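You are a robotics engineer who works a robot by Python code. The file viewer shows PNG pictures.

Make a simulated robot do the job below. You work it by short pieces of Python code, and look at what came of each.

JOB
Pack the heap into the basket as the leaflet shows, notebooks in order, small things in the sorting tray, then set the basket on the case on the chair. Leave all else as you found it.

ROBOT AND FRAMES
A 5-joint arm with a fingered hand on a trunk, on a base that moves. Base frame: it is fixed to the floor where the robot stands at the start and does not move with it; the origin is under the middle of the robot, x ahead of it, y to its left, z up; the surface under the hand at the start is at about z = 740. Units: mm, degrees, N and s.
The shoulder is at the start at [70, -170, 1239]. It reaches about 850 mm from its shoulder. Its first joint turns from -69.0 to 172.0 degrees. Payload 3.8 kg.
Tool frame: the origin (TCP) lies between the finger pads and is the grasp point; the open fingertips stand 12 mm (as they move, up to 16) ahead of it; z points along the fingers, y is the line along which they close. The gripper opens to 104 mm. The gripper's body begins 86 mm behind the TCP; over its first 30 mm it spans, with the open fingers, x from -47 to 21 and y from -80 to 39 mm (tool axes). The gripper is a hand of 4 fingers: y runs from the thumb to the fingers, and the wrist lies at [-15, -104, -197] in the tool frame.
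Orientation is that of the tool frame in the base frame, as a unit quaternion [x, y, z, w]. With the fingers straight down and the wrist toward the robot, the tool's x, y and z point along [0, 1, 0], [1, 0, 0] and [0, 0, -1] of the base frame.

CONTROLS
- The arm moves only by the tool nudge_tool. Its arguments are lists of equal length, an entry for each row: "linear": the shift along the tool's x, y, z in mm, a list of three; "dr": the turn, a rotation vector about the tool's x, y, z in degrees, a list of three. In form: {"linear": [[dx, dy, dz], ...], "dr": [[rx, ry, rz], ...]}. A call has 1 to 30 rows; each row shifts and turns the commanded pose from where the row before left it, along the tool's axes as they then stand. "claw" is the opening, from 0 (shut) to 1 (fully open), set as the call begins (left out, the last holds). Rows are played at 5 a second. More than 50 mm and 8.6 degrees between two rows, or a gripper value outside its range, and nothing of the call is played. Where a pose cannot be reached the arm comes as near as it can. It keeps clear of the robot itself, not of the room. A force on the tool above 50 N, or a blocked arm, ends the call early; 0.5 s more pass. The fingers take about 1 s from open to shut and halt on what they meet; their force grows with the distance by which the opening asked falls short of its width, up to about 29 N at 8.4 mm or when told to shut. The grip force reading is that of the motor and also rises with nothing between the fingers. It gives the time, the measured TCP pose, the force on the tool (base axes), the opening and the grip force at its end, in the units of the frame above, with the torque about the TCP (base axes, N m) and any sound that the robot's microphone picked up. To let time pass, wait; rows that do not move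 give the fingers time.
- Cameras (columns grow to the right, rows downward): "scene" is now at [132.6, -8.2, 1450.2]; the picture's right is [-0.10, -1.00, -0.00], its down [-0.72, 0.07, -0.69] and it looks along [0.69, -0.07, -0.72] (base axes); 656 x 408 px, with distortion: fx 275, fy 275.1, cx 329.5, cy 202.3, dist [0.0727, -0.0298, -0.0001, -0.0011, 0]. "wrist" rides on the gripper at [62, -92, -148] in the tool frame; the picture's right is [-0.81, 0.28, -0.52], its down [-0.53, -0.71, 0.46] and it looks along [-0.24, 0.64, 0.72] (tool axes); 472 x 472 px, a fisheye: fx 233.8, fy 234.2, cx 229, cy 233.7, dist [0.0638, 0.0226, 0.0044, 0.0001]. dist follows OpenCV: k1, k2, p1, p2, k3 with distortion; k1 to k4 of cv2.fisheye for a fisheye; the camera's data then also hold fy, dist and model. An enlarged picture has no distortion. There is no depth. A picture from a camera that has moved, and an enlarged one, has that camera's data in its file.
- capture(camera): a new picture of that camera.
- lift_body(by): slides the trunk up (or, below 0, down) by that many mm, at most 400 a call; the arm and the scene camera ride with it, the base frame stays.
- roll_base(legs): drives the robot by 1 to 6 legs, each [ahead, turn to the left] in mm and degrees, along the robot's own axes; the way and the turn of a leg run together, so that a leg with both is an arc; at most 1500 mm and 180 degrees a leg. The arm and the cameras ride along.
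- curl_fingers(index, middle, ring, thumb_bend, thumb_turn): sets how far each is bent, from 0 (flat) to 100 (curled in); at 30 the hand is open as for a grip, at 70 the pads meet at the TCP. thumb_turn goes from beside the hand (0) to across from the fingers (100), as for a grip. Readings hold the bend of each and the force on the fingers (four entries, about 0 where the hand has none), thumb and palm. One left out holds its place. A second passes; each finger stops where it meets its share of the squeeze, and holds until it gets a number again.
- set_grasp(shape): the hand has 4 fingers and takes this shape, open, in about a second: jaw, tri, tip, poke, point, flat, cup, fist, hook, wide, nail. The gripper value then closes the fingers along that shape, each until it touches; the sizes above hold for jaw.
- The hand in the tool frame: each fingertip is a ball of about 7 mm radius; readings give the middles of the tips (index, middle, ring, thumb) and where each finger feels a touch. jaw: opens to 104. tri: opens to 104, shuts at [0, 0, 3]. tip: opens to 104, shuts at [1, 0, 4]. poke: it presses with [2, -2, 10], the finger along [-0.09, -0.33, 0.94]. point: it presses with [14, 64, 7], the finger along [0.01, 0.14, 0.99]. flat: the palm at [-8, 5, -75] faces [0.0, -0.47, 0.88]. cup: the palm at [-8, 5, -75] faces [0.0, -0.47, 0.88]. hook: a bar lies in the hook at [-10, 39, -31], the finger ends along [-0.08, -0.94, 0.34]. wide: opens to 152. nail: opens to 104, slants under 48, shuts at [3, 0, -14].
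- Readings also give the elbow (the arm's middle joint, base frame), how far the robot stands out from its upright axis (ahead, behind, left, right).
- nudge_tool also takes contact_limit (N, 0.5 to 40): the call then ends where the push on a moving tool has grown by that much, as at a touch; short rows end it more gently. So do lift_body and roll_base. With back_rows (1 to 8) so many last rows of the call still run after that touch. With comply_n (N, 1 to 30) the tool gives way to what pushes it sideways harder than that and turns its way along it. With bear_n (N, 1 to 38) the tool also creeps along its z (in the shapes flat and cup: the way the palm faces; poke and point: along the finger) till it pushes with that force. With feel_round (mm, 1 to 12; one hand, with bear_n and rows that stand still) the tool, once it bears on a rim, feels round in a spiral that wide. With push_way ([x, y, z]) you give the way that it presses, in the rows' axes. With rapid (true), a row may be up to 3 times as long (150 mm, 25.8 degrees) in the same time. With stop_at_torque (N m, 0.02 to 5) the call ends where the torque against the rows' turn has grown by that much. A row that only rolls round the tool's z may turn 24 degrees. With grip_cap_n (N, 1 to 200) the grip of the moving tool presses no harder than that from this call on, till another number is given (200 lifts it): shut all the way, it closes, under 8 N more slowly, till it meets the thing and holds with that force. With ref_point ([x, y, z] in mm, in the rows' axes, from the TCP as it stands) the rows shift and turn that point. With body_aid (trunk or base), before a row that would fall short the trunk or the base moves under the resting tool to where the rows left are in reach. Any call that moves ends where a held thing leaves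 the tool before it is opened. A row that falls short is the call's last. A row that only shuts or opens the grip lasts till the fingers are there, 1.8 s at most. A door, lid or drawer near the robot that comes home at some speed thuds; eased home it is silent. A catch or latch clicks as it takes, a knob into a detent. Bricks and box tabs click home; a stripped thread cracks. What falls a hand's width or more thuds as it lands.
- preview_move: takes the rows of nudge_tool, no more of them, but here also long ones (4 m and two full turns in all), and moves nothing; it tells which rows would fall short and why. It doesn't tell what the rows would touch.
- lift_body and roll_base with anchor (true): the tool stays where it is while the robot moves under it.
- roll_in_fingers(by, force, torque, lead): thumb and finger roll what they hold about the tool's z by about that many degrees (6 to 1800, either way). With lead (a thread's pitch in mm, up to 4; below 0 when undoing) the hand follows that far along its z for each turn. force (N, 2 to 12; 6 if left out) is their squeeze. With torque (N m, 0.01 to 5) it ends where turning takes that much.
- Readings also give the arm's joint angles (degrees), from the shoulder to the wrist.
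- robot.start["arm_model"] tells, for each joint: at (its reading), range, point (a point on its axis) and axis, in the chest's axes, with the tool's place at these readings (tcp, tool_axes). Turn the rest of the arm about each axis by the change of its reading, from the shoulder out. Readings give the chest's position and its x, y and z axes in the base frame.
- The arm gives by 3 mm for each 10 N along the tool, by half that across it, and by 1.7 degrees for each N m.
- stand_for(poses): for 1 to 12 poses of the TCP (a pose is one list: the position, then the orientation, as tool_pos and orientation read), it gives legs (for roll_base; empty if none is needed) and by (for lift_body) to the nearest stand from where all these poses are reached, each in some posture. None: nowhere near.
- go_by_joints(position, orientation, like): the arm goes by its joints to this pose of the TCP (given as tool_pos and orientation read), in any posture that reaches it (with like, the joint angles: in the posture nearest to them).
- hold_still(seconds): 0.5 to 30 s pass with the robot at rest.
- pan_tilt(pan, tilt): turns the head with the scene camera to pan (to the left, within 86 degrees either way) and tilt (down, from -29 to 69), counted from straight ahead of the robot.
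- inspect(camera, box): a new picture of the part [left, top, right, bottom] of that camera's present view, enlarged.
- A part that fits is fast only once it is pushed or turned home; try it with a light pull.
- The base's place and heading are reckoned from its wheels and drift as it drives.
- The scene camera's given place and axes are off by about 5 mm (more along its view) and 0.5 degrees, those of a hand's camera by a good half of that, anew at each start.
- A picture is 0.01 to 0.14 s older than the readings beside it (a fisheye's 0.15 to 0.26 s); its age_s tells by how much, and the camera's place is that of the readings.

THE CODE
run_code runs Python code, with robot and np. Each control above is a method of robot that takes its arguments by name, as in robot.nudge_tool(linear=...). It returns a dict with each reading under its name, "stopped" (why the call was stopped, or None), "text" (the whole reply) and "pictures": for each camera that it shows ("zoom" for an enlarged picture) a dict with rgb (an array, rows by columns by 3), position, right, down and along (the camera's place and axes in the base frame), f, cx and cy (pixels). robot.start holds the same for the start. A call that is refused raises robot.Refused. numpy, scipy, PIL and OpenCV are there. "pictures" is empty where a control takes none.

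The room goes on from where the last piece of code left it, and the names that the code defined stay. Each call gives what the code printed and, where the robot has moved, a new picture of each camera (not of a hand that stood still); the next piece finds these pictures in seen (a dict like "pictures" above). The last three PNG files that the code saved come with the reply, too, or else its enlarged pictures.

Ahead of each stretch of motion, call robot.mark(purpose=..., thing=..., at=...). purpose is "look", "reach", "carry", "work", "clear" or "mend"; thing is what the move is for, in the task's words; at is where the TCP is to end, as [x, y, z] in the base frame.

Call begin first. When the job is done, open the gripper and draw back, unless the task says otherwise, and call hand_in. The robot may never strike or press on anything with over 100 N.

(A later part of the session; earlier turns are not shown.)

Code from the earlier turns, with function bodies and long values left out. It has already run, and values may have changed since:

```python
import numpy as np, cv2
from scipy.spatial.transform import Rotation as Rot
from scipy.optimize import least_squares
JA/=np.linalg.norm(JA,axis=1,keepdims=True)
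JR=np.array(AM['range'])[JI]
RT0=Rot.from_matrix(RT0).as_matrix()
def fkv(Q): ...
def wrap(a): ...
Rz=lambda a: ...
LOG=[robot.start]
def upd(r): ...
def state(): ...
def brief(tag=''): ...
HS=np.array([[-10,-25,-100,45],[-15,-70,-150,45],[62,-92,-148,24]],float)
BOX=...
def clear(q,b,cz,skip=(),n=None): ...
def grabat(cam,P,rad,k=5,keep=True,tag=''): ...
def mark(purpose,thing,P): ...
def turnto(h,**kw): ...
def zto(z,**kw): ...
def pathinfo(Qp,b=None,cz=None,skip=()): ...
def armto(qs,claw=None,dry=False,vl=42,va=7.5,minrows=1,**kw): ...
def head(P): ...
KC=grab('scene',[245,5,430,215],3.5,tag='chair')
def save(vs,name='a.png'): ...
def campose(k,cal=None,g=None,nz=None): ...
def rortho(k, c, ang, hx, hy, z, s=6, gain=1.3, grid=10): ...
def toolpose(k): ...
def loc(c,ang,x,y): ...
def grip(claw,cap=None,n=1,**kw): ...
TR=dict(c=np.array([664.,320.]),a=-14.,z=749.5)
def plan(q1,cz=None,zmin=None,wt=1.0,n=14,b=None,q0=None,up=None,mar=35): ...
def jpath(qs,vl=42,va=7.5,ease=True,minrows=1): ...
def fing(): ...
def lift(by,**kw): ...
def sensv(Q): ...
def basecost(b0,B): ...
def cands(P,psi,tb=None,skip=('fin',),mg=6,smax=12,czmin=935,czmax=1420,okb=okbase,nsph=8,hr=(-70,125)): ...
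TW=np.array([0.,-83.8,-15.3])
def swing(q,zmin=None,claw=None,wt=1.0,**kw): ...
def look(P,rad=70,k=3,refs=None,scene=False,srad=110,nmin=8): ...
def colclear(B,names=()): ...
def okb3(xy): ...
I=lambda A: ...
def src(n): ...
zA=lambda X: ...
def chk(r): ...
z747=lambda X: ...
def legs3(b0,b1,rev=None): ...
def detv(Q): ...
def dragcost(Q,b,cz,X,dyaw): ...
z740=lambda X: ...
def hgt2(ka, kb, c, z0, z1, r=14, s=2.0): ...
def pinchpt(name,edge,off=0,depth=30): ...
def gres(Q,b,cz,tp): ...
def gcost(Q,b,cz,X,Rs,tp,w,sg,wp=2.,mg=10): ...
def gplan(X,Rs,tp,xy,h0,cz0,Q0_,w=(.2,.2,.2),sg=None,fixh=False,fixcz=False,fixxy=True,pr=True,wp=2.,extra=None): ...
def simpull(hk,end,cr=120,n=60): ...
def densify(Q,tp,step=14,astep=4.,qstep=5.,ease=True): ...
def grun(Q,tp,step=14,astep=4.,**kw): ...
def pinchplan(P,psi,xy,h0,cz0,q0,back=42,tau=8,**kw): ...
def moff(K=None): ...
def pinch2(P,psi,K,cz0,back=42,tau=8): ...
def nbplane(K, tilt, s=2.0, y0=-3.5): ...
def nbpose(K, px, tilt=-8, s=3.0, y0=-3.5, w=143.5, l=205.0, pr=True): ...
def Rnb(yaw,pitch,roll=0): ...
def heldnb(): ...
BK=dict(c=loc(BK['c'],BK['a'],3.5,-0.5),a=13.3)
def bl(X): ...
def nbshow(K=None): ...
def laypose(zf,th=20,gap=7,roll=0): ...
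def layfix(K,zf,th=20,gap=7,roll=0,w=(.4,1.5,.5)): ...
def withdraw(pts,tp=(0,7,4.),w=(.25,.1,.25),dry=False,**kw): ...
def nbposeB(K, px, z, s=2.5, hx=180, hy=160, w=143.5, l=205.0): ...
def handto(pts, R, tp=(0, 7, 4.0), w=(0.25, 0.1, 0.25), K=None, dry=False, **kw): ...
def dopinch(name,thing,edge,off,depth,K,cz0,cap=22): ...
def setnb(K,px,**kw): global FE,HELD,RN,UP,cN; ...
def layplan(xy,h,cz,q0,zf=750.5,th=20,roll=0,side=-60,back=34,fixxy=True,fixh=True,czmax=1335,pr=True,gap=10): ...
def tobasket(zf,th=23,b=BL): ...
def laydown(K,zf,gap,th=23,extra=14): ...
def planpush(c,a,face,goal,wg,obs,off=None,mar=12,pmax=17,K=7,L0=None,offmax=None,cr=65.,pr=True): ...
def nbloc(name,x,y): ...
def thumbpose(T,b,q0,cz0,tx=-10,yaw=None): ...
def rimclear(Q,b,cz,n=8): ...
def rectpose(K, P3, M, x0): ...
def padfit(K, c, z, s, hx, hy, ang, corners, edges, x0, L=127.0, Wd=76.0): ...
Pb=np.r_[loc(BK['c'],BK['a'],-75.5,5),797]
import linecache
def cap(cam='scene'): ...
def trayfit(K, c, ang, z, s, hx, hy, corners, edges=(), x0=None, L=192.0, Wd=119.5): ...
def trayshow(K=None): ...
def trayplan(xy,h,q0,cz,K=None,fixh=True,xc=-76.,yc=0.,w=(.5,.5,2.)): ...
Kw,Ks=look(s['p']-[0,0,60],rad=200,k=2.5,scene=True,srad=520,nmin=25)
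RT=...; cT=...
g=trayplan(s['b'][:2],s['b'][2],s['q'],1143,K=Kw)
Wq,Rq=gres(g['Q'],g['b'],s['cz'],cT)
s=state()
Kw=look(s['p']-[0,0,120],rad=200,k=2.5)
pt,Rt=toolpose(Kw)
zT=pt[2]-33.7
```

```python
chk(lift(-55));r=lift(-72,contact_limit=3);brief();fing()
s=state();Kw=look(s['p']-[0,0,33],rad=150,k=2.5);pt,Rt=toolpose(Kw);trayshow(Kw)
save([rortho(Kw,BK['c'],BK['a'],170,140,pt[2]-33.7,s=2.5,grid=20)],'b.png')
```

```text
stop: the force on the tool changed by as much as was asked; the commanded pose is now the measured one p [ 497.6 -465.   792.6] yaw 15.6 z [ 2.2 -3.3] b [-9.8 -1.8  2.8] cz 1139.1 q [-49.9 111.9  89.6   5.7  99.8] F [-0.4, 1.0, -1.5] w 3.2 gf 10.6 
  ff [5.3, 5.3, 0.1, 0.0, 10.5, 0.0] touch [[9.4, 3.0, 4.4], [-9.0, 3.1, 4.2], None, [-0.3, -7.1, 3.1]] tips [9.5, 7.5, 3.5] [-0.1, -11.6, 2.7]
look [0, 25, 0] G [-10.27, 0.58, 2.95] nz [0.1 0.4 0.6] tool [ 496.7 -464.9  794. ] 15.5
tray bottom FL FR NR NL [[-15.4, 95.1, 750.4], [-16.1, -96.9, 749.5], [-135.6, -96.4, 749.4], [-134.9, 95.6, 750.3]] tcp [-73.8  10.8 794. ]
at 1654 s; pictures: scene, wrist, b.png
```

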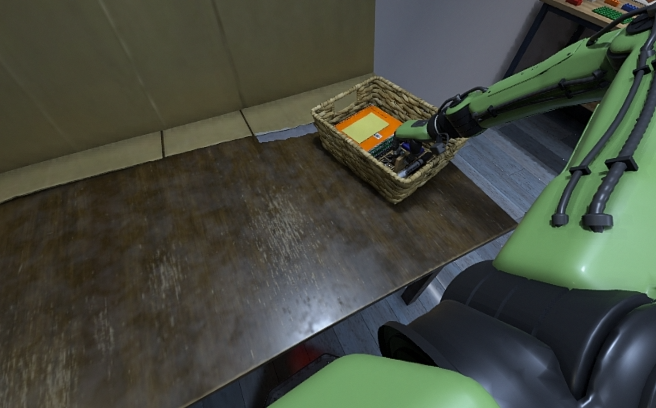

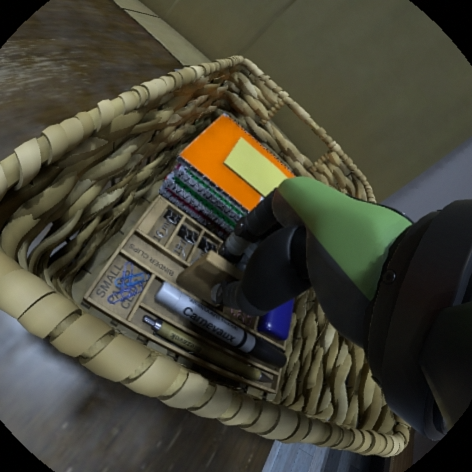

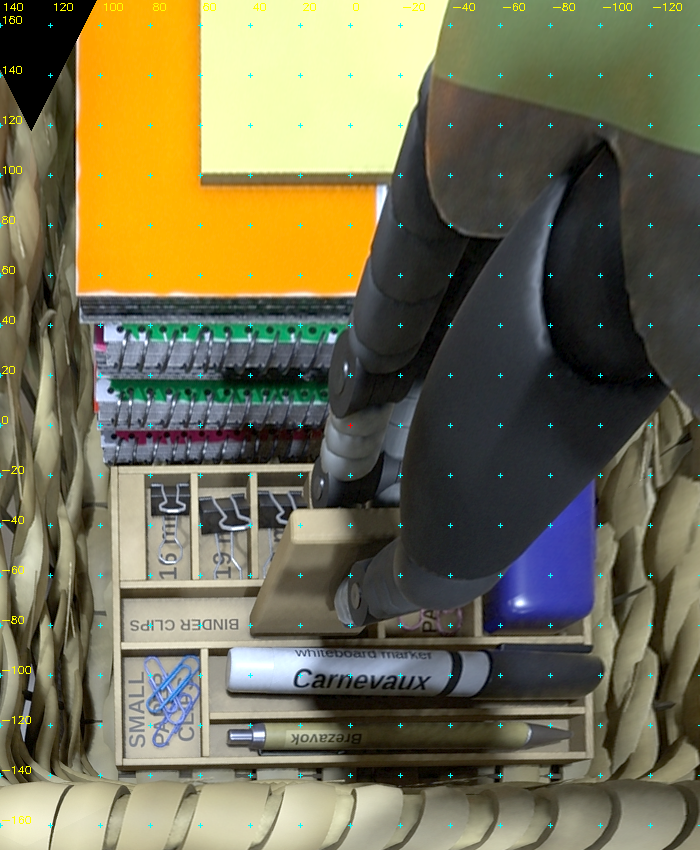

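```python
mark('clear','sorting tray',np.r_[Pb[:2],960])
grip(.3,n=3);fing()
chk(lift(40,contact_limit=4));chk(lift(130));brief();HELD=[]
s=state();Kw,Ks=look(np.r_[BK['c'],790],rad=230,k=3.5,scene=True,srad=520,nmin=25);KB2=Kw
save([rortho(Kw,BK['c'],BK['a'],185,145,760,s=3,grid=0),rortho(Ks,BK['c'],BK['a'],185,145,800,s=3,grid=0)],'b.png')
```

```text
ff [0.0, 0.1, 0.1, 0.1, 0.0, 0.1] touch None tips [9.2, 21.7, 3.9] [0.2, -24.9, 2.5]
 stop: None p [ 496.9 -465.2  962.3] yaw 15.6 z [ 2.2 -3.3] b [-9.7 -1.9  2.8] cz 1308.3 q [-49.9 111.9  89.5   5.7  99.8] F [0.0, -0.6, 0.5] w 29.0 gf 0.0 
look [56, 433, 89, 195, 0, 86] G [-10.2, 0.99, 2.95] nz [0.  0.5 1. ] tool [ 495.7 -464.2  963.2] 15.5
at 1660 s; pictures: scene, wrist, b.png
```

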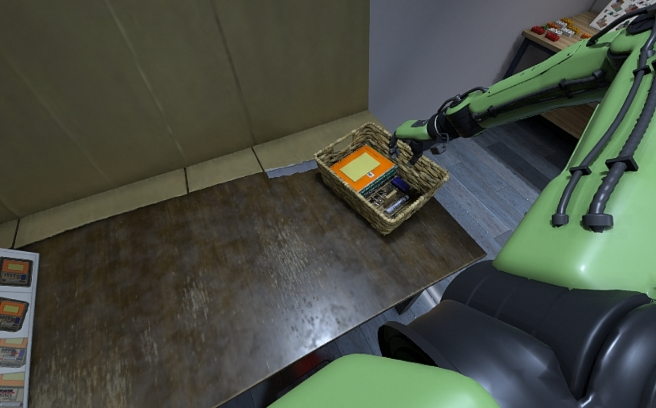

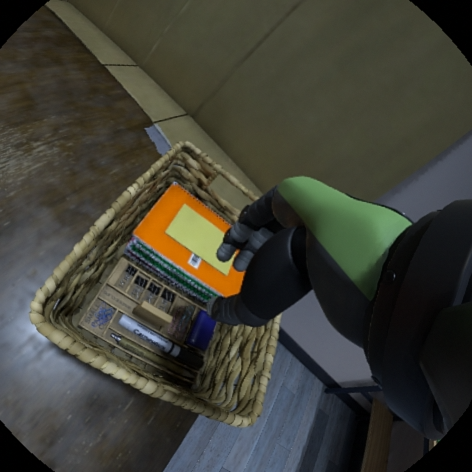

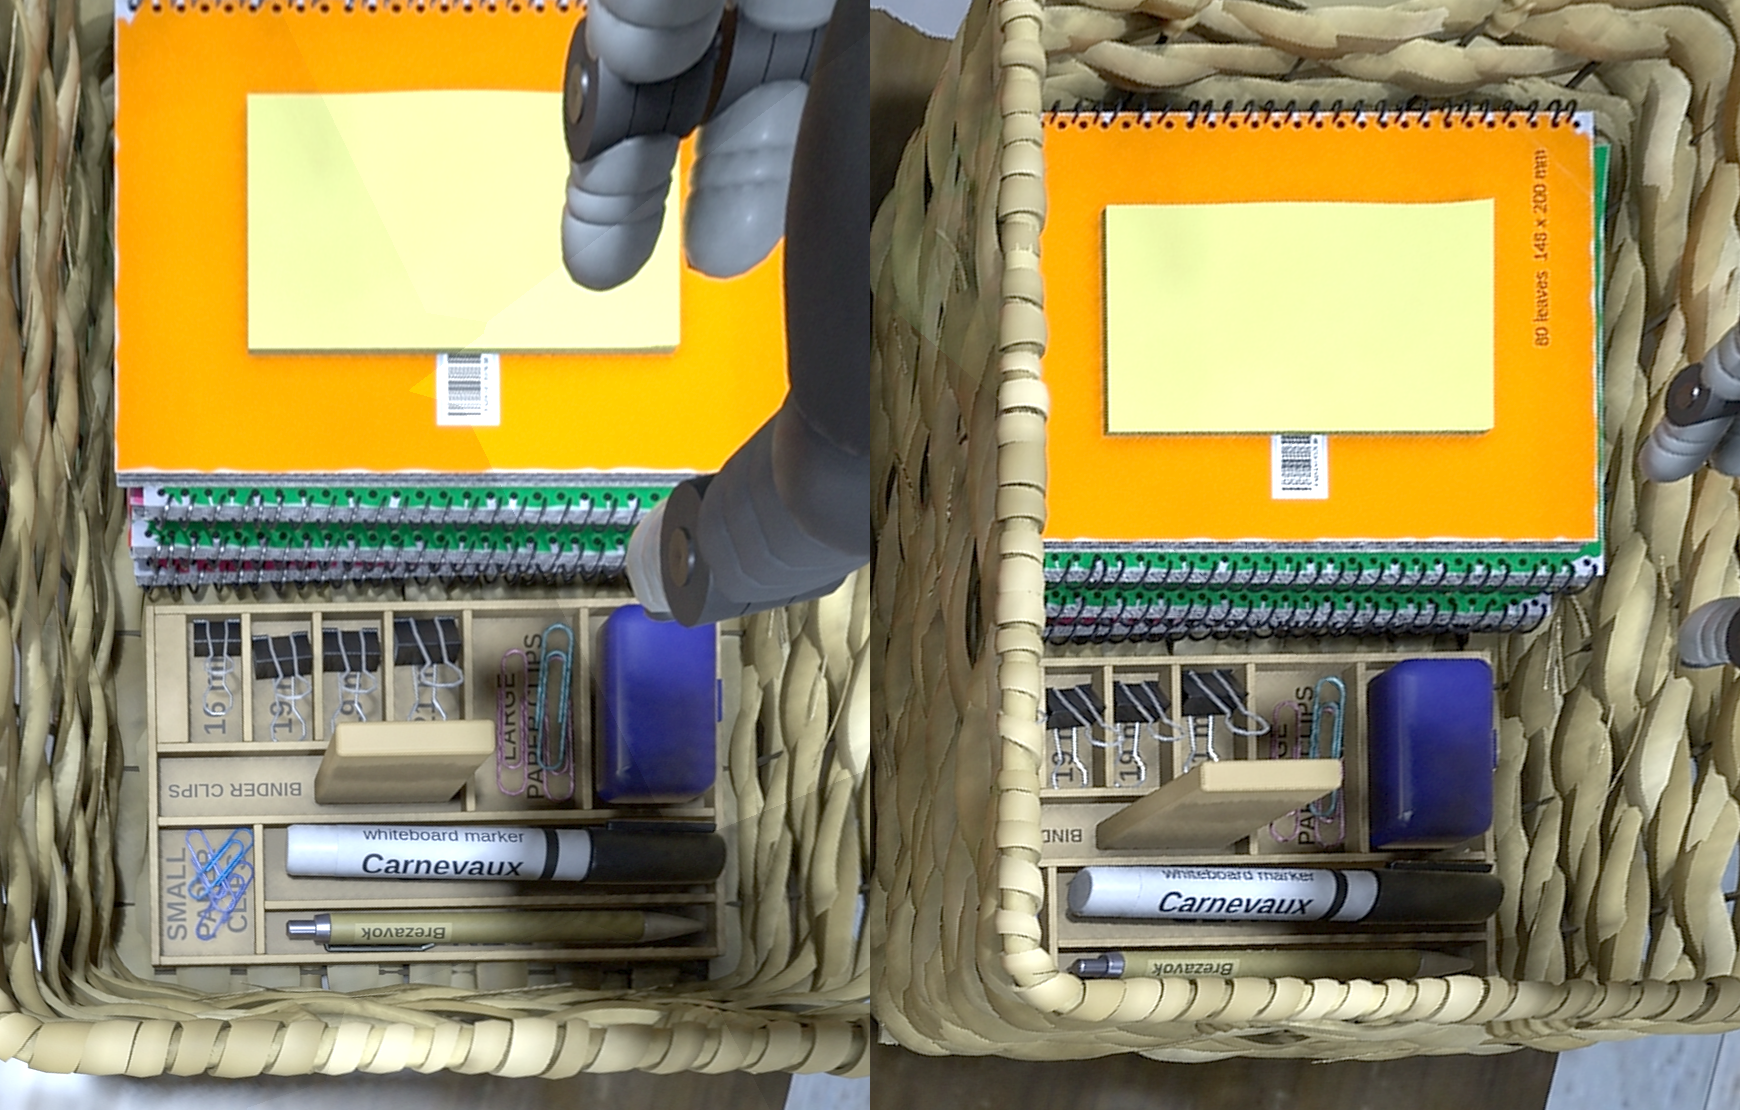

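```python
print(type(KC),KC.keys() if isinstance(KC,dict) else len(KC))
print(campose(KC)[0]);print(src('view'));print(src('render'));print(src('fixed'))
seen_=set()
for r in LOG:
    if 'bend' not in r: continue
    b=r['bend'];t=r['fingertips']
    for i,nm in enumerate(('idx','mid','ring','th')):
        k=(nm,int(b[i]//5),r['shape'] if r['shape'] in('wide','poke','nail','hook','flat','point') else 'x')
        if k not in seen_ and max(r['finger forces'])<1: seen_.add(k)
import collections
D_=collections.defaultdict(list)
for r in LOG:
    if 'bend' not in r or max(r['finger forces'])>1: continue
    for i,nm in enumerate(('idx','mid','ring','th')): D_[(nm,r['shape'],int(round(r['bend'][i]/5)*5))].append([r['bend'][i]]+list(r['fingertips'][i]))
for k in sorted(D_):
    if k[0] in('mid','th','ring'): print(k,len(D_[k]),np.round(np.mean(D_[k],0),1))
save([rortho(KC,np.array([-815,175.]),90,420,420,500,s=1.1,grid=40)],'a.png')
```

```text
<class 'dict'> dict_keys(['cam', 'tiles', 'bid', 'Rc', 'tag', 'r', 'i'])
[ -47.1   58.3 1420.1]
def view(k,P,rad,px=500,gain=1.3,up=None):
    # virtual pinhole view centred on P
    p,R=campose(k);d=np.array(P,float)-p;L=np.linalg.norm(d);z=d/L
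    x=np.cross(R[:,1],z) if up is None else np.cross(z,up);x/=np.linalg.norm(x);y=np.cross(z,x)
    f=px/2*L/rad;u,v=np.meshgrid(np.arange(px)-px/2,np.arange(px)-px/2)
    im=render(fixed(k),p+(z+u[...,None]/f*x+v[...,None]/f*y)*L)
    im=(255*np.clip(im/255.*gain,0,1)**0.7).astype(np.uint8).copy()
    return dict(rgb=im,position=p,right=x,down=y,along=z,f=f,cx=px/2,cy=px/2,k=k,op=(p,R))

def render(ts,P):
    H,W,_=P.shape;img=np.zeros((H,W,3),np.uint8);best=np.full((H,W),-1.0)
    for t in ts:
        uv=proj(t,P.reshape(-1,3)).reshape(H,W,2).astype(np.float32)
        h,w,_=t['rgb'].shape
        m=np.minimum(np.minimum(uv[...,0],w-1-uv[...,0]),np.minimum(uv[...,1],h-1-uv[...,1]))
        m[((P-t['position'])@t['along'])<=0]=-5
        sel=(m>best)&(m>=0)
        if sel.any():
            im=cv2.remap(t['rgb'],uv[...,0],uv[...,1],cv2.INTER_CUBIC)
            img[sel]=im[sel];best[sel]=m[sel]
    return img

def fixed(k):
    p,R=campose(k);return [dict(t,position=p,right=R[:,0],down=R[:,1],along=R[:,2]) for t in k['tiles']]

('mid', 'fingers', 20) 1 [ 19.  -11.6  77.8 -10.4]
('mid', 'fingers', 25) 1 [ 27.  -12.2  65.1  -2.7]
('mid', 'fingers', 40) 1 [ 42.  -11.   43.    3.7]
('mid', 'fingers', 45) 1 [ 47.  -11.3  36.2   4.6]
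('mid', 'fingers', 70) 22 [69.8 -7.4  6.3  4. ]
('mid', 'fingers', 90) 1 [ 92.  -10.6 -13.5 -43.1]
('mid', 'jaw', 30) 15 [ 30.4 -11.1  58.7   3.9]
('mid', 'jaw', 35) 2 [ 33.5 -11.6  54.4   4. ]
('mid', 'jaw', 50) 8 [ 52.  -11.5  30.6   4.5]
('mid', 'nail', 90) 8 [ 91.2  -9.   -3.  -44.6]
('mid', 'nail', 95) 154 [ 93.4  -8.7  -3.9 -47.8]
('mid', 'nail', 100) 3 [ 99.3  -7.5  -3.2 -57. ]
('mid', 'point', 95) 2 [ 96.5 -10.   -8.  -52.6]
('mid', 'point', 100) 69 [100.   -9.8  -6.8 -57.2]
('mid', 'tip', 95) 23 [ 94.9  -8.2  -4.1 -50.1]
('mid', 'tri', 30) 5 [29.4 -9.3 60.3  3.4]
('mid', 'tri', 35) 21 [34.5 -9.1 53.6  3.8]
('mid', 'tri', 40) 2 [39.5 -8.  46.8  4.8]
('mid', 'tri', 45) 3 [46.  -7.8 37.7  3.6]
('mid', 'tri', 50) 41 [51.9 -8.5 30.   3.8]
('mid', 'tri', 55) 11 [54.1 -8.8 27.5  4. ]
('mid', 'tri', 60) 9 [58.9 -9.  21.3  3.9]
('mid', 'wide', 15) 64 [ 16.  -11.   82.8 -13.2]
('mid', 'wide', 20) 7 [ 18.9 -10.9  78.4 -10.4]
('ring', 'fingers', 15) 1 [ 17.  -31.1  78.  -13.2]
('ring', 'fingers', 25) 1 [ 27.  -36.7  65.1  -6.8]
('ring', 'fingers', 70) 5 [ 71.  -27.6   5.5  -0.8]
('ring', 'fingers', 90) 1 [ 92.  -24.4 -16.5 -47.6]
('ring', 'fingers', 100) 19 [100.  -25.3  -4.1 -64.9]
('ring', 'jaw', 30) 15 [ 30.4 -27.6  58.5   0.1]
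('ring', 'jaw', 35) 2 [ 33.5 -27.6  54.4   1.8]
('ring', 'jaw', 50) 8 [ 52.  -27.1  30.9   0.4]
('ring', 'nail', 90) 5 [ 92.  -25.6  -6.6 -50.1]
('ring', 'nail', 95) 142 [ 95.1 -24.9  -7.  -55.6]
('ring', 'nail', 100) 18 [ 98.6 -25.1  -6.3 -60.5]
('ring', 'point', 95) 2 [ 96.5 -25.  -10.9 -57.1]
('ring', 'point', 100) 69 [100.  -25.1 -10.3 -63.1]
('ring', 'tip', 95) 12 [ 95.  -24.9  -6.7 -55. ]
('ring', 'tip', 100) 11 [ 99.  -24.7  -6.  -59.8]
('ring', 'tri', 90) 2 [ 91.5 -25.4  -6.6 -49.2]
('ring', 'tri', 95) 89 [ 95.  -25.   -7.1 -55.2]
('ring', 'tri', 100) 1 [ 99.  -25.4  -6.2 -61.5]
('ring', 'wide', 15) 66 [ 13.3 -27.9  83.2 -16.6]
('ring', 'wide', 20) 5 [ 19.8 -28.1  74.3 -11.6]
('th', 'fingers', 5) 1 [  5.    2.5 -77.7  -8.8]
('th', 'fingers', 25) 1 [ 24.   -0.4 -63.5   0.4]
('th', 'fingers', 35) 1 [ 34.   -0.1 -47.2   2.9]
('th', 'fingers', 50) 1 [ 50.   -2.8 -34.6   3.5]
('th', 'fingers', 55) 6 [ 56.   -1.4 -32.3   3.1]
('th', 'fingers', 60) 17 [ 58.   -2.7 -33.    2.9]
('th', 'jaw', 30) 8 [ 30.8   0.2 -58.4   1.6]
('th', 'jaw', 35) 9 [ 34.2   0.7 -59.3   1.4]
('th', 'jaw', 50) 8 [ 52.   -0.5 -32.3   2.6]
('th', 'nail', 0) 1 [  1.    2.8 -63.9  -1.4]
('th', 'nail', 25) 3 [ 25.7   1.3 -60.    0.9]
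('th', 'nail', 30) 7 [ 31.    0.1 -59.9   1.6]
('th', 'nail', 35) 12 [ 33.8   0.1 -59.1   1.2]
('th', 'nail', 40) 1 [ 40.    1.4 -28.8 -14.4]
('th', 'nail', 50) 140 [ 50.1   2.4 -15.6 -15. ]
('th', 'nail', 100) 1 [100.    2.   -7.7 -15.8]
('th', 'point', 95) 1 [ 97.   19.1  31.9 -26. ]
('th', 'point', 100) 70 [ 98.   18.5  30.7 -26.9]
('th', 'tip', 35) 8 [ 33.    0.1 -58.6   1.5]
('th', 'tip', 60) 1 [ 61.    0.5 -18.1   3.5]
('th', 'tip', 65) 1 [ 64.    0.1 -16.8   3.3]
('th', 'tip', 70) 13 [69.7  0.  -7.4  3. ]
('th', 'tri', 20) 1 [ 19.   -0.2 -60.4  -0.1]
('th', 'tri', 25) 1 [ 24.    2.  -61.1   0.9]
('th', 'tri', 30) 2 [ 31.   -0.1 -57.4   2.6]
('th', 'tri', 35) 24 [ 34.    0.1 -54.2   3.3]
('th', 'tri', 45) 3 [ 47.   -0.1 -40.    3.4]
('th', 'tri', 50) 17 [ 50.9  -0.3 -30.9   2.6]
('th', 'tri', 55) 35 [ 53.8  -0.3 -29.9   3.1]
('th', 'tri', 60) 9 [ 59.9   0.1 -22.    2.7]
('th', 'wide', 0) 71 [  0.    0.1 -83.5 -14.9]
at 1660 s; pictures: a.png
```

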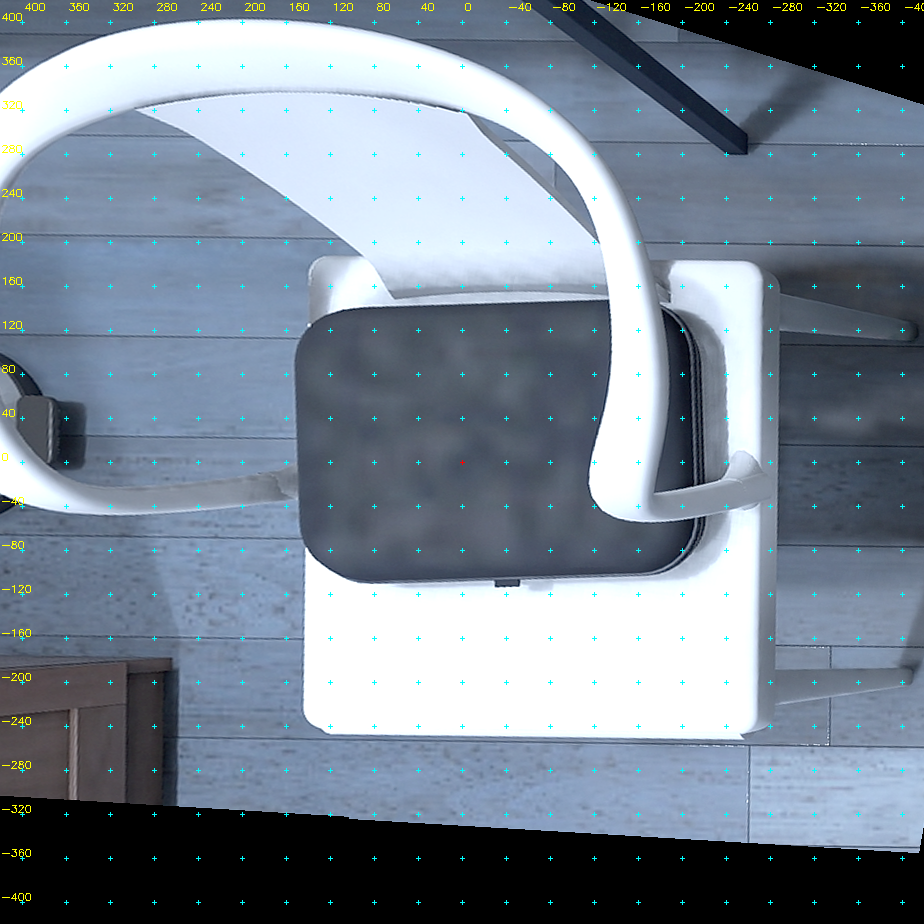

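```python
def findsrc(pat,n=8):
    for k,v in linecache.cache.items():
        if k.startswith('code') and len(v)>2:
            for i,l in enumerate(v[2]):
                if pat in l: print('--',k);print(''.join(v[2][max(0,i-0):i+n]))
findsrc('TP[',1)
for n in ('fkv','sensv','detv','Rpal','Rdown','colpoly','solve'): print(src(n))
print(JR,np.array(HS).tolist(),robot.start['arm_model'])
```

```text
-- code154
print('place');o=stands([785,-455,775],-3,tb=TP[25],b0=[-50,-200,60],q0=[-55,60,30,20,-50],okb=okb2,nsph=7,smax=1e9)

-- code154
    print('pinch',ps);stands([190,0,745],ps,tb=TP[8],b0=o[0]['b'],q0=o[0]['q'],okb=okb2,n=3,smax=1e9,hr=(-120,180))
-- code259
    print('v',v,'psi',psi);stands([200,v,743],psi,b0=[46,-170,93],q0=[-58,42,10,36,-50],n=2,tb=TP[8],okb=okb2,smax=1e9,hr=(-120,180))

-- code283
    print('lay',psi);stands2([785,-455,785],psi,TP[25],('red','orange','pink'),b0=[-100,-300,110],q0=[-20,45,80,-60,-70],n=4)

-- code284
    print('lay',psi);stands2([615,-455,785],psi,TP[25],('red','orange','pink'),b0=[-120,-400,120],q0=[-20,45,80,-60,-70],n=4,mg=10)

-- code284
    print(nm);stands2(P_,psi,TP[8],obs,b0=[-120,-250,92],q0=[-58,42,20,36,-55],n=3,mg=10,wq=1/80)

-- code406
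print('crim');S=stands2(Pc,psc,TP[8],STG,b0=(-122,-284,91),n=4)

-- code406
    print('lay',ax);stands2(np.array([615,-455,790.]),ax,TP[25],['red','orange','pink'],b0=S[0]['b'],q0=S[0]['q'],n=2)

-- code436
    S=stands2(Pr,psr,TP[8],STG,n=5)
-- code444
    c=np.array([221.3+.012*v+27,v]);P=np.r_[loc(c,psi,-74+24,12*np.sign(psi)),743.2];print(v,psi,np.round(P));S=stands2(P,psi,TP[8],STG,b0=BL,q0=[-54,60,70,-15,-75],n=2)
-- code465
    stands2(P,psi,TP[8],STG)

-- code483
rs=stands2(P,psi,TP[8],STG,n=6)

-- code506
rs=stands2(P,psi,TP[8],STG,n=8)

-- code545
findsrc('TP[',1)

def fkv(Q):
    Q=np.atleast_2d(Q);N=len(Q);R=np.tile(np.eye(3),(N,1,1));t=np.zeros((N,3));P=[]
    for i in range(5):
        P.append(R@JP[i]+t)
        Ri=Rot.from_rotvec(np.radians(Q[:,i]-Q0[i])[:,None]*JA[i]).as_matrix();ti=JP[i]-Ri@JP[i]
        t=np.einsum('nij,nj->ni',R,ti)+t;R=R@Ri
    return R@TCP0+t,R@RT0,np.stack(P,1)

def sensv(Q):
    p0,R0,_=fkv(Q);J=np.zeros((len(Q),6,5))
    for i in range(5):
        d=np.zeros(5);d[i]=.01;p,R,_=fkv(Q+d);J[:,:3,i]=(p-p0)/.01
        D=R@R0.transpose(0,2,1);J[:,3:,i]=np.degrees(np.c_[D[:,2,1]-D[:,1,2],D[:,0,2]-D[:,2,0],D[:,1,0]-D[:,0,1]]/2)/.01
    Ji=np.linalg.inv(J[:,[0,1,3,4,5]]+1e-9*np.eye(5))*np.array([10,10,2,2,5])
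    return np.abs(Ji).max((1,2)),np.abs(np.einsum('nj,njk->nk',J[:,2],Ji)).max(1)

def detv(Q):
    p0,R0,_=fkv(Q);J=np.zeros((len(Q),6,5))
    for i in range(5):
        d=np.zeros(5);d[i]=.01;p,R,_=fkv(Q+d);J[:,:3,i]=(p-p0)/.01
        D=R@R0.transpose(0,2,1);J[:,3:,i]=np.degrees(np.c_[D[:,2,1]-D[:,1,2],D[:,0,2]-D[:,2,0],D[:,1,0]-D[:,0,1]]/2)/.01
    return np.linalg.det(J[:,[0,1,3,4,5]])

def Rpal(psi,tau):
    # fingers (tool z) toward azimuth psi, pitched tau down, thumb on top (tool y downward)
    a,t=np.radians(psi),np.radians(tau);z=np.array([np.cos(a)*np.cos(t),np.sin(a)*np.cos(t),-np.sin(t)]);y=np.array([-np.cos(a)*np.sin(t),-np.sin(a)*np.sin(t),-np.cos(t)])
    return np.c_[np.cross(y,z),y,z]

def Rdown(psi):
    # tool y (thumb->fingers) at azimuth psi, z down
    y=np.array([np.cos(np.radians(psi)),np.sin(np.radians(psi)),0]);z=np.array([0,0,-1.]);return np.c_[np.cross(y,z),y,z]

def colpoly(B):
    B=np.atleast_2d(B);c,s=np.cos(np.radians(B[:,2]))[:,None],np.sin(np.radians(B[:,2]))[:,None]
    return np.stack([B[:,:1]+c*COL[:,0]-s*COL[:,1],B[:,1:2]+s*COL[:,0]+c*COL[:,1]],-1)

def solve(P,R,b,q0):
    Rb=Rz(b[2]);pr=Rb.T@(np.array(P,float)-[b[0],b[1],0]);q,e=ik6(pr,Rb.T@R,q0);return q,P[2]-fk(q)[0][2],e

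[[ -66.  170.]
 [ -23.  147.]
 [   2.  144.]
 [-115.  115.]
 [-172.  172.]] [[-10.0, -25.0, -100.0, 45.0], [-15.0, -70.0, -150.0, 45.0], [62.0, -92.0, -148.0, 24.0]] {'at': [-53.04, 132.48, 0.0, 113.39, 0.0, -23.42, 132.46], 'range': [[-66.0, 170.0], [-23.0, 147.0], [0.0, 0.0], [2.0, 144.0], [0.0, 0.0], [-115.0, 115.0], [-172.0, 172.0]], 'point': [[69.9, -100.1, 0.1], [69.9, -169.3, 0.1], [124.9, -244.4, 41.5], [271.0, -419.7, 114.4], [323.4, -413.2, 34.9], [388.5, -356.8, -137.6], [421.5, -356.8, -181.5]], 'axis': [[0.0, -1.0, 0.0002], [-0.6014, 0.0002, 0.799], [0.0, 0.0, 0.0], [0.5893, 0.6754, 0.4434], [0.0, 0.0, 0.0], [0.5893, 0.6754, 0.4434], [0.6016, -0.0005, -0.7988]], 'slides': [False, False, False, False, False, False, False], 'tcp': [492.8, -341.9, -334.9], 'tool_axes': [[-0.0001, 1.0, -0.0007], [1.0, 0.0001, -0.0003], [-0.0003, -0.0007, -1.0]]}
at 1660 s; pictures: none, as the robot has not moved
```

```python
def uptable(up,step=3.):
    up=np.array(up,float);g=np.array(np.meshgrid(np.arange(-63,168,step),np.arange(-20,145,step),np.arange(5,142,step))).reshape(3,-1).T
    a5=RT0.T@JA[4];c5=a5@up;out=[]
    A=[(fkv(np.c_[g,np.full(len(g),t),np.zeros(len(g))])[1]@a5)[:,2] for t in(0,90,180)]
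    k=(A[0]+A[2])/2;a=(A[0]-A[2])/2;b=A[1]-k;m=np.hypot(a,b);ok=abs(c5-k)<m
    for sg in(1,-1):
        q4=wrap(np.degrees(np.arctan2(b,a)+sg*np.arccos(np.clip((c5-k)/m,-1,1))));i=ok&(abs(q4)<112);Q=np.c_[g[i],q4[i],np.zeros(i.sum())]
        R=fkv(Q)[1];w=R[:,2,:];u=up-a5*c5;w=w-a5*(w@a5)[:,None]
        Q[:,4]=np.degrees(np.arctan2(np.cross(u,w)@a5,w@u));p,R,Pj=fkv(Q);assert abs(R[:,2,:]-up).max()<.01
        out.append(Q[abs(Q[:,4])<169])
    Q=np.vstack(out);p,R,Pj=fkv(Q);mg=np.minimum(Q-JR[:,0],JR[:,1]-Q).min(1)
    h=R@(np.array([0,-up[2],up[1]])) ;yaw=np.degrees(np.arctan2(h[:,1],h[:,0]))
    s0,s1=sensv(Q);return dict(T=np.c_[yaw,p,Q,mg],S0=s0,S1=s1,Pj=Pj)
def Rover(psi,th):
    a,t=np.radians(psi),np.radians(th);z=np.array([np.cos(a)*np.cos(t),np.sin(a)*np.cos(t),-np.sin(t)]);y=np.array([np.cos(a)*np.sin(t),np.sin(a)*np.sin(t),np.cos(t)]);return np.c_[np.cross(y,z),y,z]
TO={}
import matplotlib
```

```text
Traceback (most recent call last):
  File "code546", line 17, in <module>
    import matplotlib
ModuleNotFoundError: No module named 'matplotlib'
at 1660 s; pictures: none, as the robot has not moved
```

```python
TO={}
for th_ in (15,25,35,45):
    t=np.radians(th_);TO[th_]=tb=uptable([0,np.cos(t),-np.sin(t)]);T=tb['T'];m=(T[:,9]>8)&(T[:,3]<-200)&(T[:,3]>-720)
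    print('th',th_,len(T),m.sum())
    for z0 in range(-700,-200,50):
        k=m&(T[:,3]>=z0)&(T[:,3]<z0+50)&(tb['S0']<15)
        if k.sum()<5: continue
        r_=np.hypot(T[k,1],T[k,2]);A=np.degrees(np.arctan2(T[k,2],T[k,1]));d=wrap(T[k,0]-A);pc=lambda x:np.round(np.percentile(x,[2,25,50,75,98])).astype(int)
        print('  z',z0,k.sum(),'r',pc(r_),'az',pc(A),'yaw-az',pc(d))
```

```text
th 15 229253 25564
  z -550 83 r [329 380 420 459 511] az [-60 -54 -50 -46 -41] yaw-az [55 62 68 72 80]
  z -500 837 r [224 338 421 506 616] az [-71 -54 -47 -41 -21] yaw-az [ 5 55 66 77 94]
  z -450 1720 r [215 325 427 565 690] az [-121  -56  -46  -37  -19] yaw-az [-56  46  63  82 105]
  z -400 2199 r [265 355 465 644 754] az [-123  -55  -43  -33  -20] yaw-az [-57  39  58  82 116]
  z -350 2490 r [283 373 489 701 809] az [-121  -53  -40  -30  -20] yaw-az [-58  35  57  84 126]
  z -300 2798 r [277 373 505 745 856] az [-122  -53  -38  -27  -20] yaw-az [-59  33  56  88 137]
  z -250 2807 r [249 363 514 790 896] az [-121  -54  -38  -25  -19] yaw-az [-60  34  61  97 152]
th 25 229224 33293
  z -550 626 r [273 367 433 500 598] az [-110  -60  -53  -47  -36] yaw-az [-61  60  69  78  94]
  z -500 1682 r [222 335 440 574 686] az [-118  -66  -52  -43  -25] yaw-az [-61  49  65  84 106]
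  z -450 2378 r [264 369 491 664 754] az [-119  -66  -50  -38  -23] yaw-az [-62  37  58  83 114]
  z -400 2697 r [295 390 517 726 813] az [-117  -62  -46  -34  -22] yaw-az [-59  31  55  83 123]
  z -350 2984 r [300 400 528 774 861] az [-117  -60  -44  -30  -21] yaw-az [-58  18  54  85 131]
  z -300 3170 r [280 396 539 812 904] az [-115  -59  -43  -27  -21] yaw-az [-57  15  56  91 143]
  z -250 2979 r [243 391 581 851 939] az [-113  -74  -46  -30  -20] yaw-az [-57 -23  62 106 158]
th 35 222600 42042
  z -600 284 r [317 385 437 487 564] az [-74 -63 -57 -51 -44] yaw-az [53 62 69 78 90]
  z -550 1612 r [242 362 468 582 672] az [-113  -76  -60  -49  -35] yaw-az [-72  50  66  84 105]
  z -500 2419 r [262 378 504 659 749] az [-116  -84  -57  -44  -28] yaw-az [-66  19  59  84 114]
  z -450 2887 r [299 413 552 724 810] az [-113  -94  -54  -39  -25] yaw-az [-64 -28  54  83 120]
  z -400 3168 r [313 424 569 772 862] az [-110  -86  -50  -34  -23] yaw-az [-63 -25  52  82 126]
  z -350 3430 r [307 427 580 810 905] az [-108  -80  -48  -31  -22] yaw-az [-60 -23  52  86 135]
  z -300 3341 r [276 437 625 853 943] az [-104  -75  -50  -33  -22] yaw-az [-56 -21  56  98 147]
  z -250 3205 r [237 415 653 879 971] az [-98 -71 -50 -36 -22] yaw-az [-56 -19  60 116 166]
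th 45 211237 51905
  z -650 62 r [343 406 442 476 540] az [-70 -64 -60 -57 -51] yaw-az [59 64 68 74 81]
  z -600 1189 r [280 390 477 568 654] az [-108  -81  -65  -55  -43] yaw-az [-80  51  66  81 101]
  z -550 2547 r [259 395 531 643 735] az [-113  -96  -68  -53  -35] yaw-az [-74 -36  60  84 113]
  z -500 2972 r [294 434 576 712 802] az [-110  -93  -63  -47  -30] yaw-az [-70 -32  53  82 119]
  z -450 3272 r [316 452 605 765 855] az [-106  -88  -58  -41  -27] yaw-az [-67 -27  49  81 122]
  z -400 3608 r [320 454 623 804 899] az [-102  -81  -56  -37  -25] yaw-az [-65 -23  47  82 128]
  z -350 3568 r [309 470 670 839 935] az [-96 -74 -56 -36 -25] yaw-az [-60 -19  50  90 137]
  z -300 3199 r [269 458 650 844 962] az [-92 -67 -52 -36 -24] yaw-az [-54 -17  60 109 153]
  z -250 3220 r [237 429 652 844 979] az [-119  -61  -45  -36  -23] yaw-az [-62  11  59 125 173]
at 1660 s; pictures: none, as the robot has not moved
```

```python
def gripgeo(th,tip=(-13,-36.),below=20):
    # tool pose in the wall frame: returns TCP offset (inward, up) from the rim's centre line
    t=np.radians(th);Y=np.array([np.sin(t),np.cos(t)]);Z=np.array([np.cos(t),-np.sin(t)]);w=np.radians(10)
    n=np.array([np.cos(w),np.sin(w)]);d=np.array([np.sin(w),-np.cos(w)]);ft=d*below+n*11.5
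    return ft-Y*tip[0]-Z*tip[1]
CH=dict(c=np.array([-795,195.]),a=1.,z=492.)
BOXb=BOX.pop('basket');BOX.pop('fin',None);s=state()
def wallpose(c,ax,side,th,z0,xg=30,**kw):
    o=gripgeo(th,**kw);psi=ax-90*side;P=np.r_[loc(c,ax,xg,side*(132-o[0])),z0+127.5+o[1]];return P,psi
def okb4(xy):
    x,y=xy[...,0],xy[...,1];dc=np.hypot(np.maximum(np.maximum(x+577,-1007-x),0),np.maximum(np.maximum(y-380,-80-y),0))
    return (x<=70)&(x>-950)&(y<390)&(y>-800)&(np.hypot(x-300,y+550)>=400)&(np.hypot(x-305,y-757)>=420)&(dc>410)
for th_ in (24,30):
    t=np.radians(th_);TO[th_]=tb=uptable([0,np.cos(t),-np.sin(t)],2.5);T=tb['T']
    for side in (1,-1):
        P1,ps1=wallpose(BK['c'],BK['a'],side,th_,739.5);P2,ps2=wallpose(CH['c'],CH['a']+(180 if side==1 else 0),side,th_,CH['z'])
        C1=cands(P1,ps1,tb=tb,okb=okb3,hr=(-180,180),mg=8,smax=20,czmin=1195,czmax=1400)
        if not len(C1['B']): print(th_,side,'none');continue
        i=C1['i'];h=wrap(ps2-T[i,0]);c_,s__=np.cos(np.radians(h)),np.sin(np.radians(h));B2=np.c_[P2[0]-(c_*T[i,1]-s__*T[i,2]),P2[1]-(s__*T[i,1]+c_*T[i,2]),h]
        cc=colclear(C1['B']);c=C1['own']+basecost(s['b'],C1['B'])+np.maximum(0,50-cc)*.1+100*(~okb4(B2[:,:2]))
        print(th_,side,np.round(P1),len(i));o=np.argsort(c);n=0
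        while len(o) and n<6:
            j=o[0];n+=1;print('  c%.1f'%c[j],np.round(C1['B'][j]),np.round(C1['Q'][j]),'cz%.0f mg%.0f s%.0f/%.0f cl%.0f col%.0f det%.0f'%(C1['cz'][j],C1['mg'][j],C1['s0'][j],C1['s1'][j],C1['cl'][j],cc[j],detv(C1['Q'][j][None])[0]),'-> place',np.round(B2[j]))
            o=o[(np.abs(C1['Q'][o]-C1['Q'][j]).max(1)>15)]
BOX['basket']=BOXb;print(s['q'],s['b'])
```

```text
24 1 [ 582. -375.  847.] 2331
  c6.8 [-118.   -9.   76.] [-36.  55.  35. -91. 137.] cz1204 mg24 s7/10 cl34 col220 det31 -> place [-218. -391. -117.]
  c7.5 [11. 61. 70.] [ -50.   48.   58. -101.  151.] cz1249 mg14 s8/12 cl34 col101 det35 -> place [-359. -432. -122.]
  c9.1 [-132.  -27.   82.] [-30.  52.  18. -81. 135.] cz1200 mg16 s8/17 cl34 col225 det26 -> place [-200. -376. -110.]
  c9.4 [-152. -277.   96.] [-18.  55.  18. -99. 127.] cz1196 mg16 s6/23 cl34 col214 det27 -> place [-128. -137.  -96.]
  c9.6 [ 3. 74. 79.] [-46.  40.  35. -87. 152.] cz1267 mg20 s12/10 cl34 col95 det28 -> place [-354. -446. -113.]
  c10.1 [-109. -111.   78.] [ -33.   55.   48. -107.  135.] cz1216 mg8 s6/11 cl34 col207 det34 -> place [-204. -289. -114.]
24 -1 [ 618. -528.  847.] 104
  c110.6 [  30. -948.   92.] [ 4. 52. 18. 87. 54.] cz1200 mg16 s5/29 cl97 col376 det-25 -> place [-1428.  -168.    79.]
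  c111.9 [  23. -869.   82.] [-3. 52. 35. 82. 54.] cz1198 mg33 s4/33 cl97 col326 det-26 -> place [-1418.   -90.    70.]
  c112.3 [  64. -875.   78.] [-8. 50. 52. 70. 51.] cz1205 mg45 s4/33 cl97 col332 det-26 -> place [-1379.  -104.    66.]
30 1 [ 582. -374.  843.] 3333
  c5.4 [-122.   -7.   67.] [-33.  60.  48. -95. 133.] cz1202 mg20 s5/9 cl54 col238 det33 -> place [-214. -394. -125.]
  c6.0 [25. 69. 65.] [ -50.   50.   65. -101.  151.] cz1261 mg14 s7/13 cl54 col97 det36 -> place [-374. -436. -128.]
  c6.1 [-150.   -5.   75.] [-28.  58.  25. -81. 131.] cz1197 mg23 s7/15 cl54 col253 det27 -> place [-187. -401. -118.]
  c7.7 [11. 67. 74.] [-46.  42.  45. -89. 151.] cz1290 mg20 s11/13 cl54 col95 det31 -> place [-359. -437. -118.]
  c7.8 [-166. -178.   84.] [-20.  58.  30. -97. 127.] cz1204 mg18 s6/18 cl54 col255 det28 -> place [-135. -235. -109.]
  c8.5 [-79.   8.  60.] [ -38.   62.   65. -105.  135.] cz1196 mg10 s5/9 cl54 col209 det35 -> place [-259. -399. -132.]
30 -1 [ 618. -529.  843.] 168
  c110.5 [  54. -943.   94.] [-0. 50. 18. 84. 51.] cz1249 mg16 s6/26 cl110 col365 det-27 -> place [-1403.  -169.    82.]
  c111.4 [   63. -1015.    93.] [-0. 52. 35. 67. 53.] cz1210 mg33 s5/36 cl110 col439 det-24 -> place [-1410.  -241.    81.]
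  c112.2 [  41. -870.   79.] [-10.  55.  52.  67.  54.] cz1196 mg48 s4/34 cl110 col330 det-26 -> place [-1401.   -94.    67.]
[-49.9 111.9  89.5   5.7  99.8] [-9.6 -1.5  2.8]
at 1660 s; pictures: none, as the robot has not moved
```

```python
def hookpose(c,ax,z0,xg=29.,Fc=(-11,-13,-40.),T=(1,-84,-15.),below=20.,side=1,sep=23.):
    Fc,T=np.array(Fc,float),np.array(T,float);v=(Fc-T)[1:];a=np.arctan2(v[1],v[0])+np.arccos(sep/np.hypot(*v));nt=np.array([0,np.cos(a),np.sin(a)])
    dt=(T-Fc)-nt*((T-Fc)@nt);lever=np.linalg.norm(dt);dt/=lever;w=np.radians(10);inn=Rz(ax)@[0,-side,0]
    n=inn*np.cos(w)+[0,0,np.sin(w)];d=inn*np.sin(w)-[0,0,np.cos(w)];R=np.c_[n,d,np.cross(n,d)]@np.c_[nt,dt,np.cross(nt,dt)].T
    rim=np.r_[loc(c,ax,xg,side*132),z0+127.5];P=rim+d*below+n*11.5-R@Fc;return P,R,lever,inn
Ph,Rh,lev,inn=hookpose(BK['c'],BK['a'],739.5);print(Ph,np.round(Rh,2),lev,'pitch %.1f'%np.degrees(-np.arcsin(Rh[2,2])),bl(Ph+Rh@[1,-84,-15]),bl(Ph+Rh@[-11,-13,-40]))
s=state();Xh=np.array([Ph-inn*27,Ph-inn*13,Ph]);wv=np.array([[.15]*3,[.3]*3,[2.]*3])
HELD=[[0,-84,-15,9],[0,-78,-45,14]];BOXb=BOX.pop('basket')
for fixxy,xy in ((True,s['b'][:2]),(False,s['b'][:2]),(True,np.array([-60,-60.])),(True,np.array([-100,0.]))):
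    g=gplan(Xh,[Rh]*3,np.zeros(3),xy,65,1240,[-47,53,65,-103,146.],w=wv,fixxy=fixxy);print('   ',[clear(q,g['b'],g['cz']) for q in g['Q']],colclear(g['b'][None]),rimclear(g['Q'],g['b'],g['cz']))
BOX['basket']=BOXb
```

```text
[ 590.2 -376.4  841. ] [[ 1.   0.2  0.1]
 [ 0.2 -0.4 -0.9]
 [-0.2  0.9 -0.5]] 72.67048919609665 pitch 26.7 [ 29.  127.2 773.7] [ 29.  117.2 849.3]
c0.0 b [-9.6 -1.5 74.7] cz1272 q0 [ -42.   46.   55. -105.  137.] q1 [-42.  46.  50. -99. 137.] err 0.0 rot0 [-0. -0.  0.] rot1 [ 0.  0. -0.] max [0. 0. 0.] det 34..35 s9/11
    [(42, 'desk', 7), (43, 'desk', 7), (43, 'desk', 7)] [113.5] [370. 217. 168. 125. 111.  -7.  60.  96.]
c0.0 b [-10.6  -0.2  74.4] cz1271 q0 [ -42.   47.   56. -105.  137.] q1 [-42.  47.  50. -99. 137.] err 0.0 rot0 [-0. -0.  0.] rot1 [ 0.  0. -0.] max [0. 0. 0.] det 34..35 s9/11
    [(42, 'desk', 7), (43, 'desk', 7), (43, 'desk', 7)] [114.9] [369. 216. 168. 125. 111.  -7.  60.  96.]
c0.1 b [-60.  -60.   77.6] cz1259 q0 [ -34.   50.   49. -105.  131.] q1 [-35.  49.  44. -99. 131.] err 0.0 rot0 [-0. -0.  0.] rot1 [ 0.  0. -0.] max [0. 0. 0.] det 33..34 s8/11
    [(42, 'desk', 7), (43, 'desk', 7), (43, 'desk', 7)] [158.8] [350. 201. 159. 122. 111.  -7.  60.  96.]
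c0.0 b [-100.     0.    65.9] cz1185 q0 [ -36.   62.   58. -105.  124.] q1 [ -36.   62.   52. -100.  124.] err 0.0 rot0 [-0. -0.  0.] rot1 [ 0.  0. -0.] max [0. 0. 0.] det 34..34 s5/9
    [(43, 'desk', 7), (43, 'desk', 7), (43, 'desk', 7)] [218.6] [334. 182. 149. 119. 111.  -7.  60.  96.]
at 1660 s; pictures: none, as the robot has not moved
```

```python
mark('reach','basket',Ph)
chk(lift(1440-state()['cz']));chk(turnto(74.5));s=state()
BOXb=BOX.pop('basket');g=gplan(Xh,[Rh]*3,np.zeros(3),s['b'][:2],s['b'][2],1272,[-42,46,52,-101,137.],w=wv,fixh=True);BOX['basket']=BOXb;GH=g
W=plan(g['Q'][0],zmin=980,wt=0);pathinfo(jpath(np.vstack([s['q'],W])));print(np.round(detv(W)))
chk(swing(g['Q'][0],zmin=980,wt=0));print('dq',state()['q']-g['Q'][0])
upd(robot.set_grasp(shape='wide'));fing()
head([-700,150,500]);s=state()
Kc=grabat('scene',np.array([-795,195,500.]),420,3,tag='chair')
save([rortho(Kc,np.array([-795,175.]),90,420,420,492,s=1.1,grid=40)],'a.png')
```

```text
c0.0 b [-10.   -0.2  76. ] cz1277 q0 [ -41.   45.   52. -103.  138.] q1 [-41.  45.  47. -97. 138.] err 0.0 rot0 [-0. -0.  0.] rot1 [ 0.  0. -0.] max [0. 0. 0.] det 33..34 s9/11
rows 24 z 980..1094 tilt max 64 clear (81, 'basket', 11)
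[-23. -22. -20. -18. -15. -12.  -8.  -5.  -1.   3.   8.  12.  15.  19.
  23.  26.  28.  31.  32.  34.  35.  35.  35.  34.]
rows 24 z 980..1094 tilt max 64 clear (81, 'basket', 11)
dq [-0.3  0.1  0.8 -0.3 -0.1]
  ff [0.0, 0.0, 0.0, 0.1, 0.1, 0.0] touch None tips [6.4, 79.9, -12.3] [-1.2, -82.4, -14.4]
at 1675 s; pictures: scene, wrist, a.png
```

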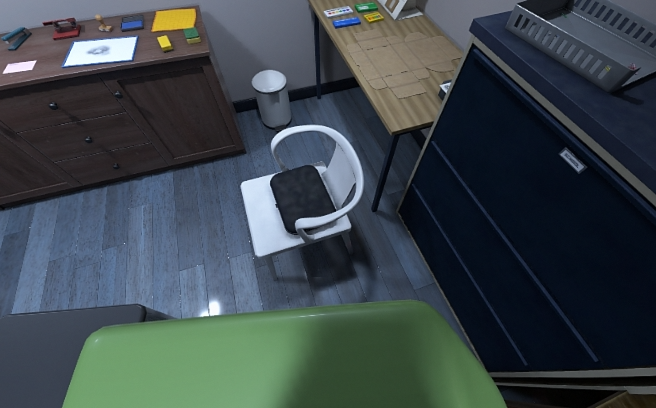

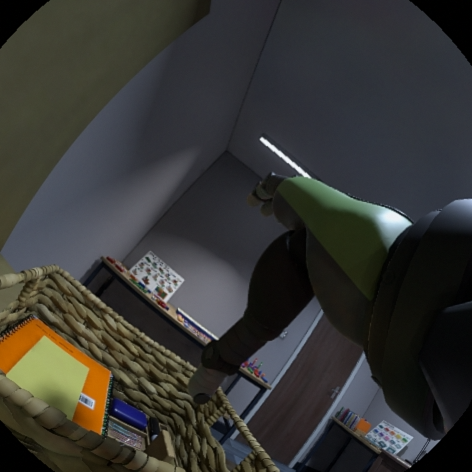

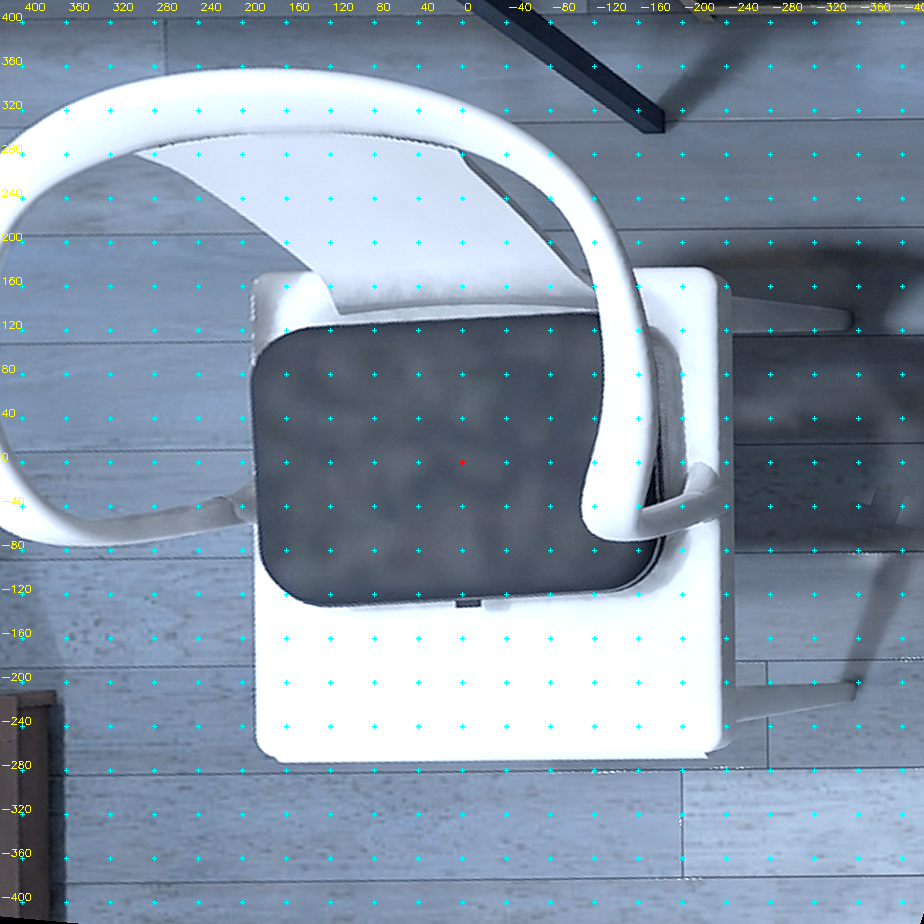

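```python
head([700,0,740])
s=state();Kw=grabat('wrist',np.r_[BK['c'],850],230,2.5,tag='w');Ks=grabat('scene',np.array([600,0,740.]),520,5.5,tag='s')
Kw2,Ks2=look(np.array([640,-100,740.]),rad=100,k=2.2,scene=True,srad=520,nmin=25)
print(campose(Kw)[0],bl(campose(Kw)[0]));pt,Rt=toolpose(Kw);print('thumb',bl(pt+Rt@TW))
save([rortho(Kw,BK['c'],BK['a'],200,170,867,s=2.4,grid=20)],'a.png')
```

```text
look [0, 556, 0, 416, 0, 367] G [-9.68, 0.91, 1.69] nz [0. 0. 0.] tool [ 577.9 -360.9 1003.7] -61.1
[ 604.3 -178.1  977.5] [ 97.  265.1 977.5]
thumb [ 20.3 145.1 936.7]
at 1678 s; pictures: scene, wrist, a.png
```

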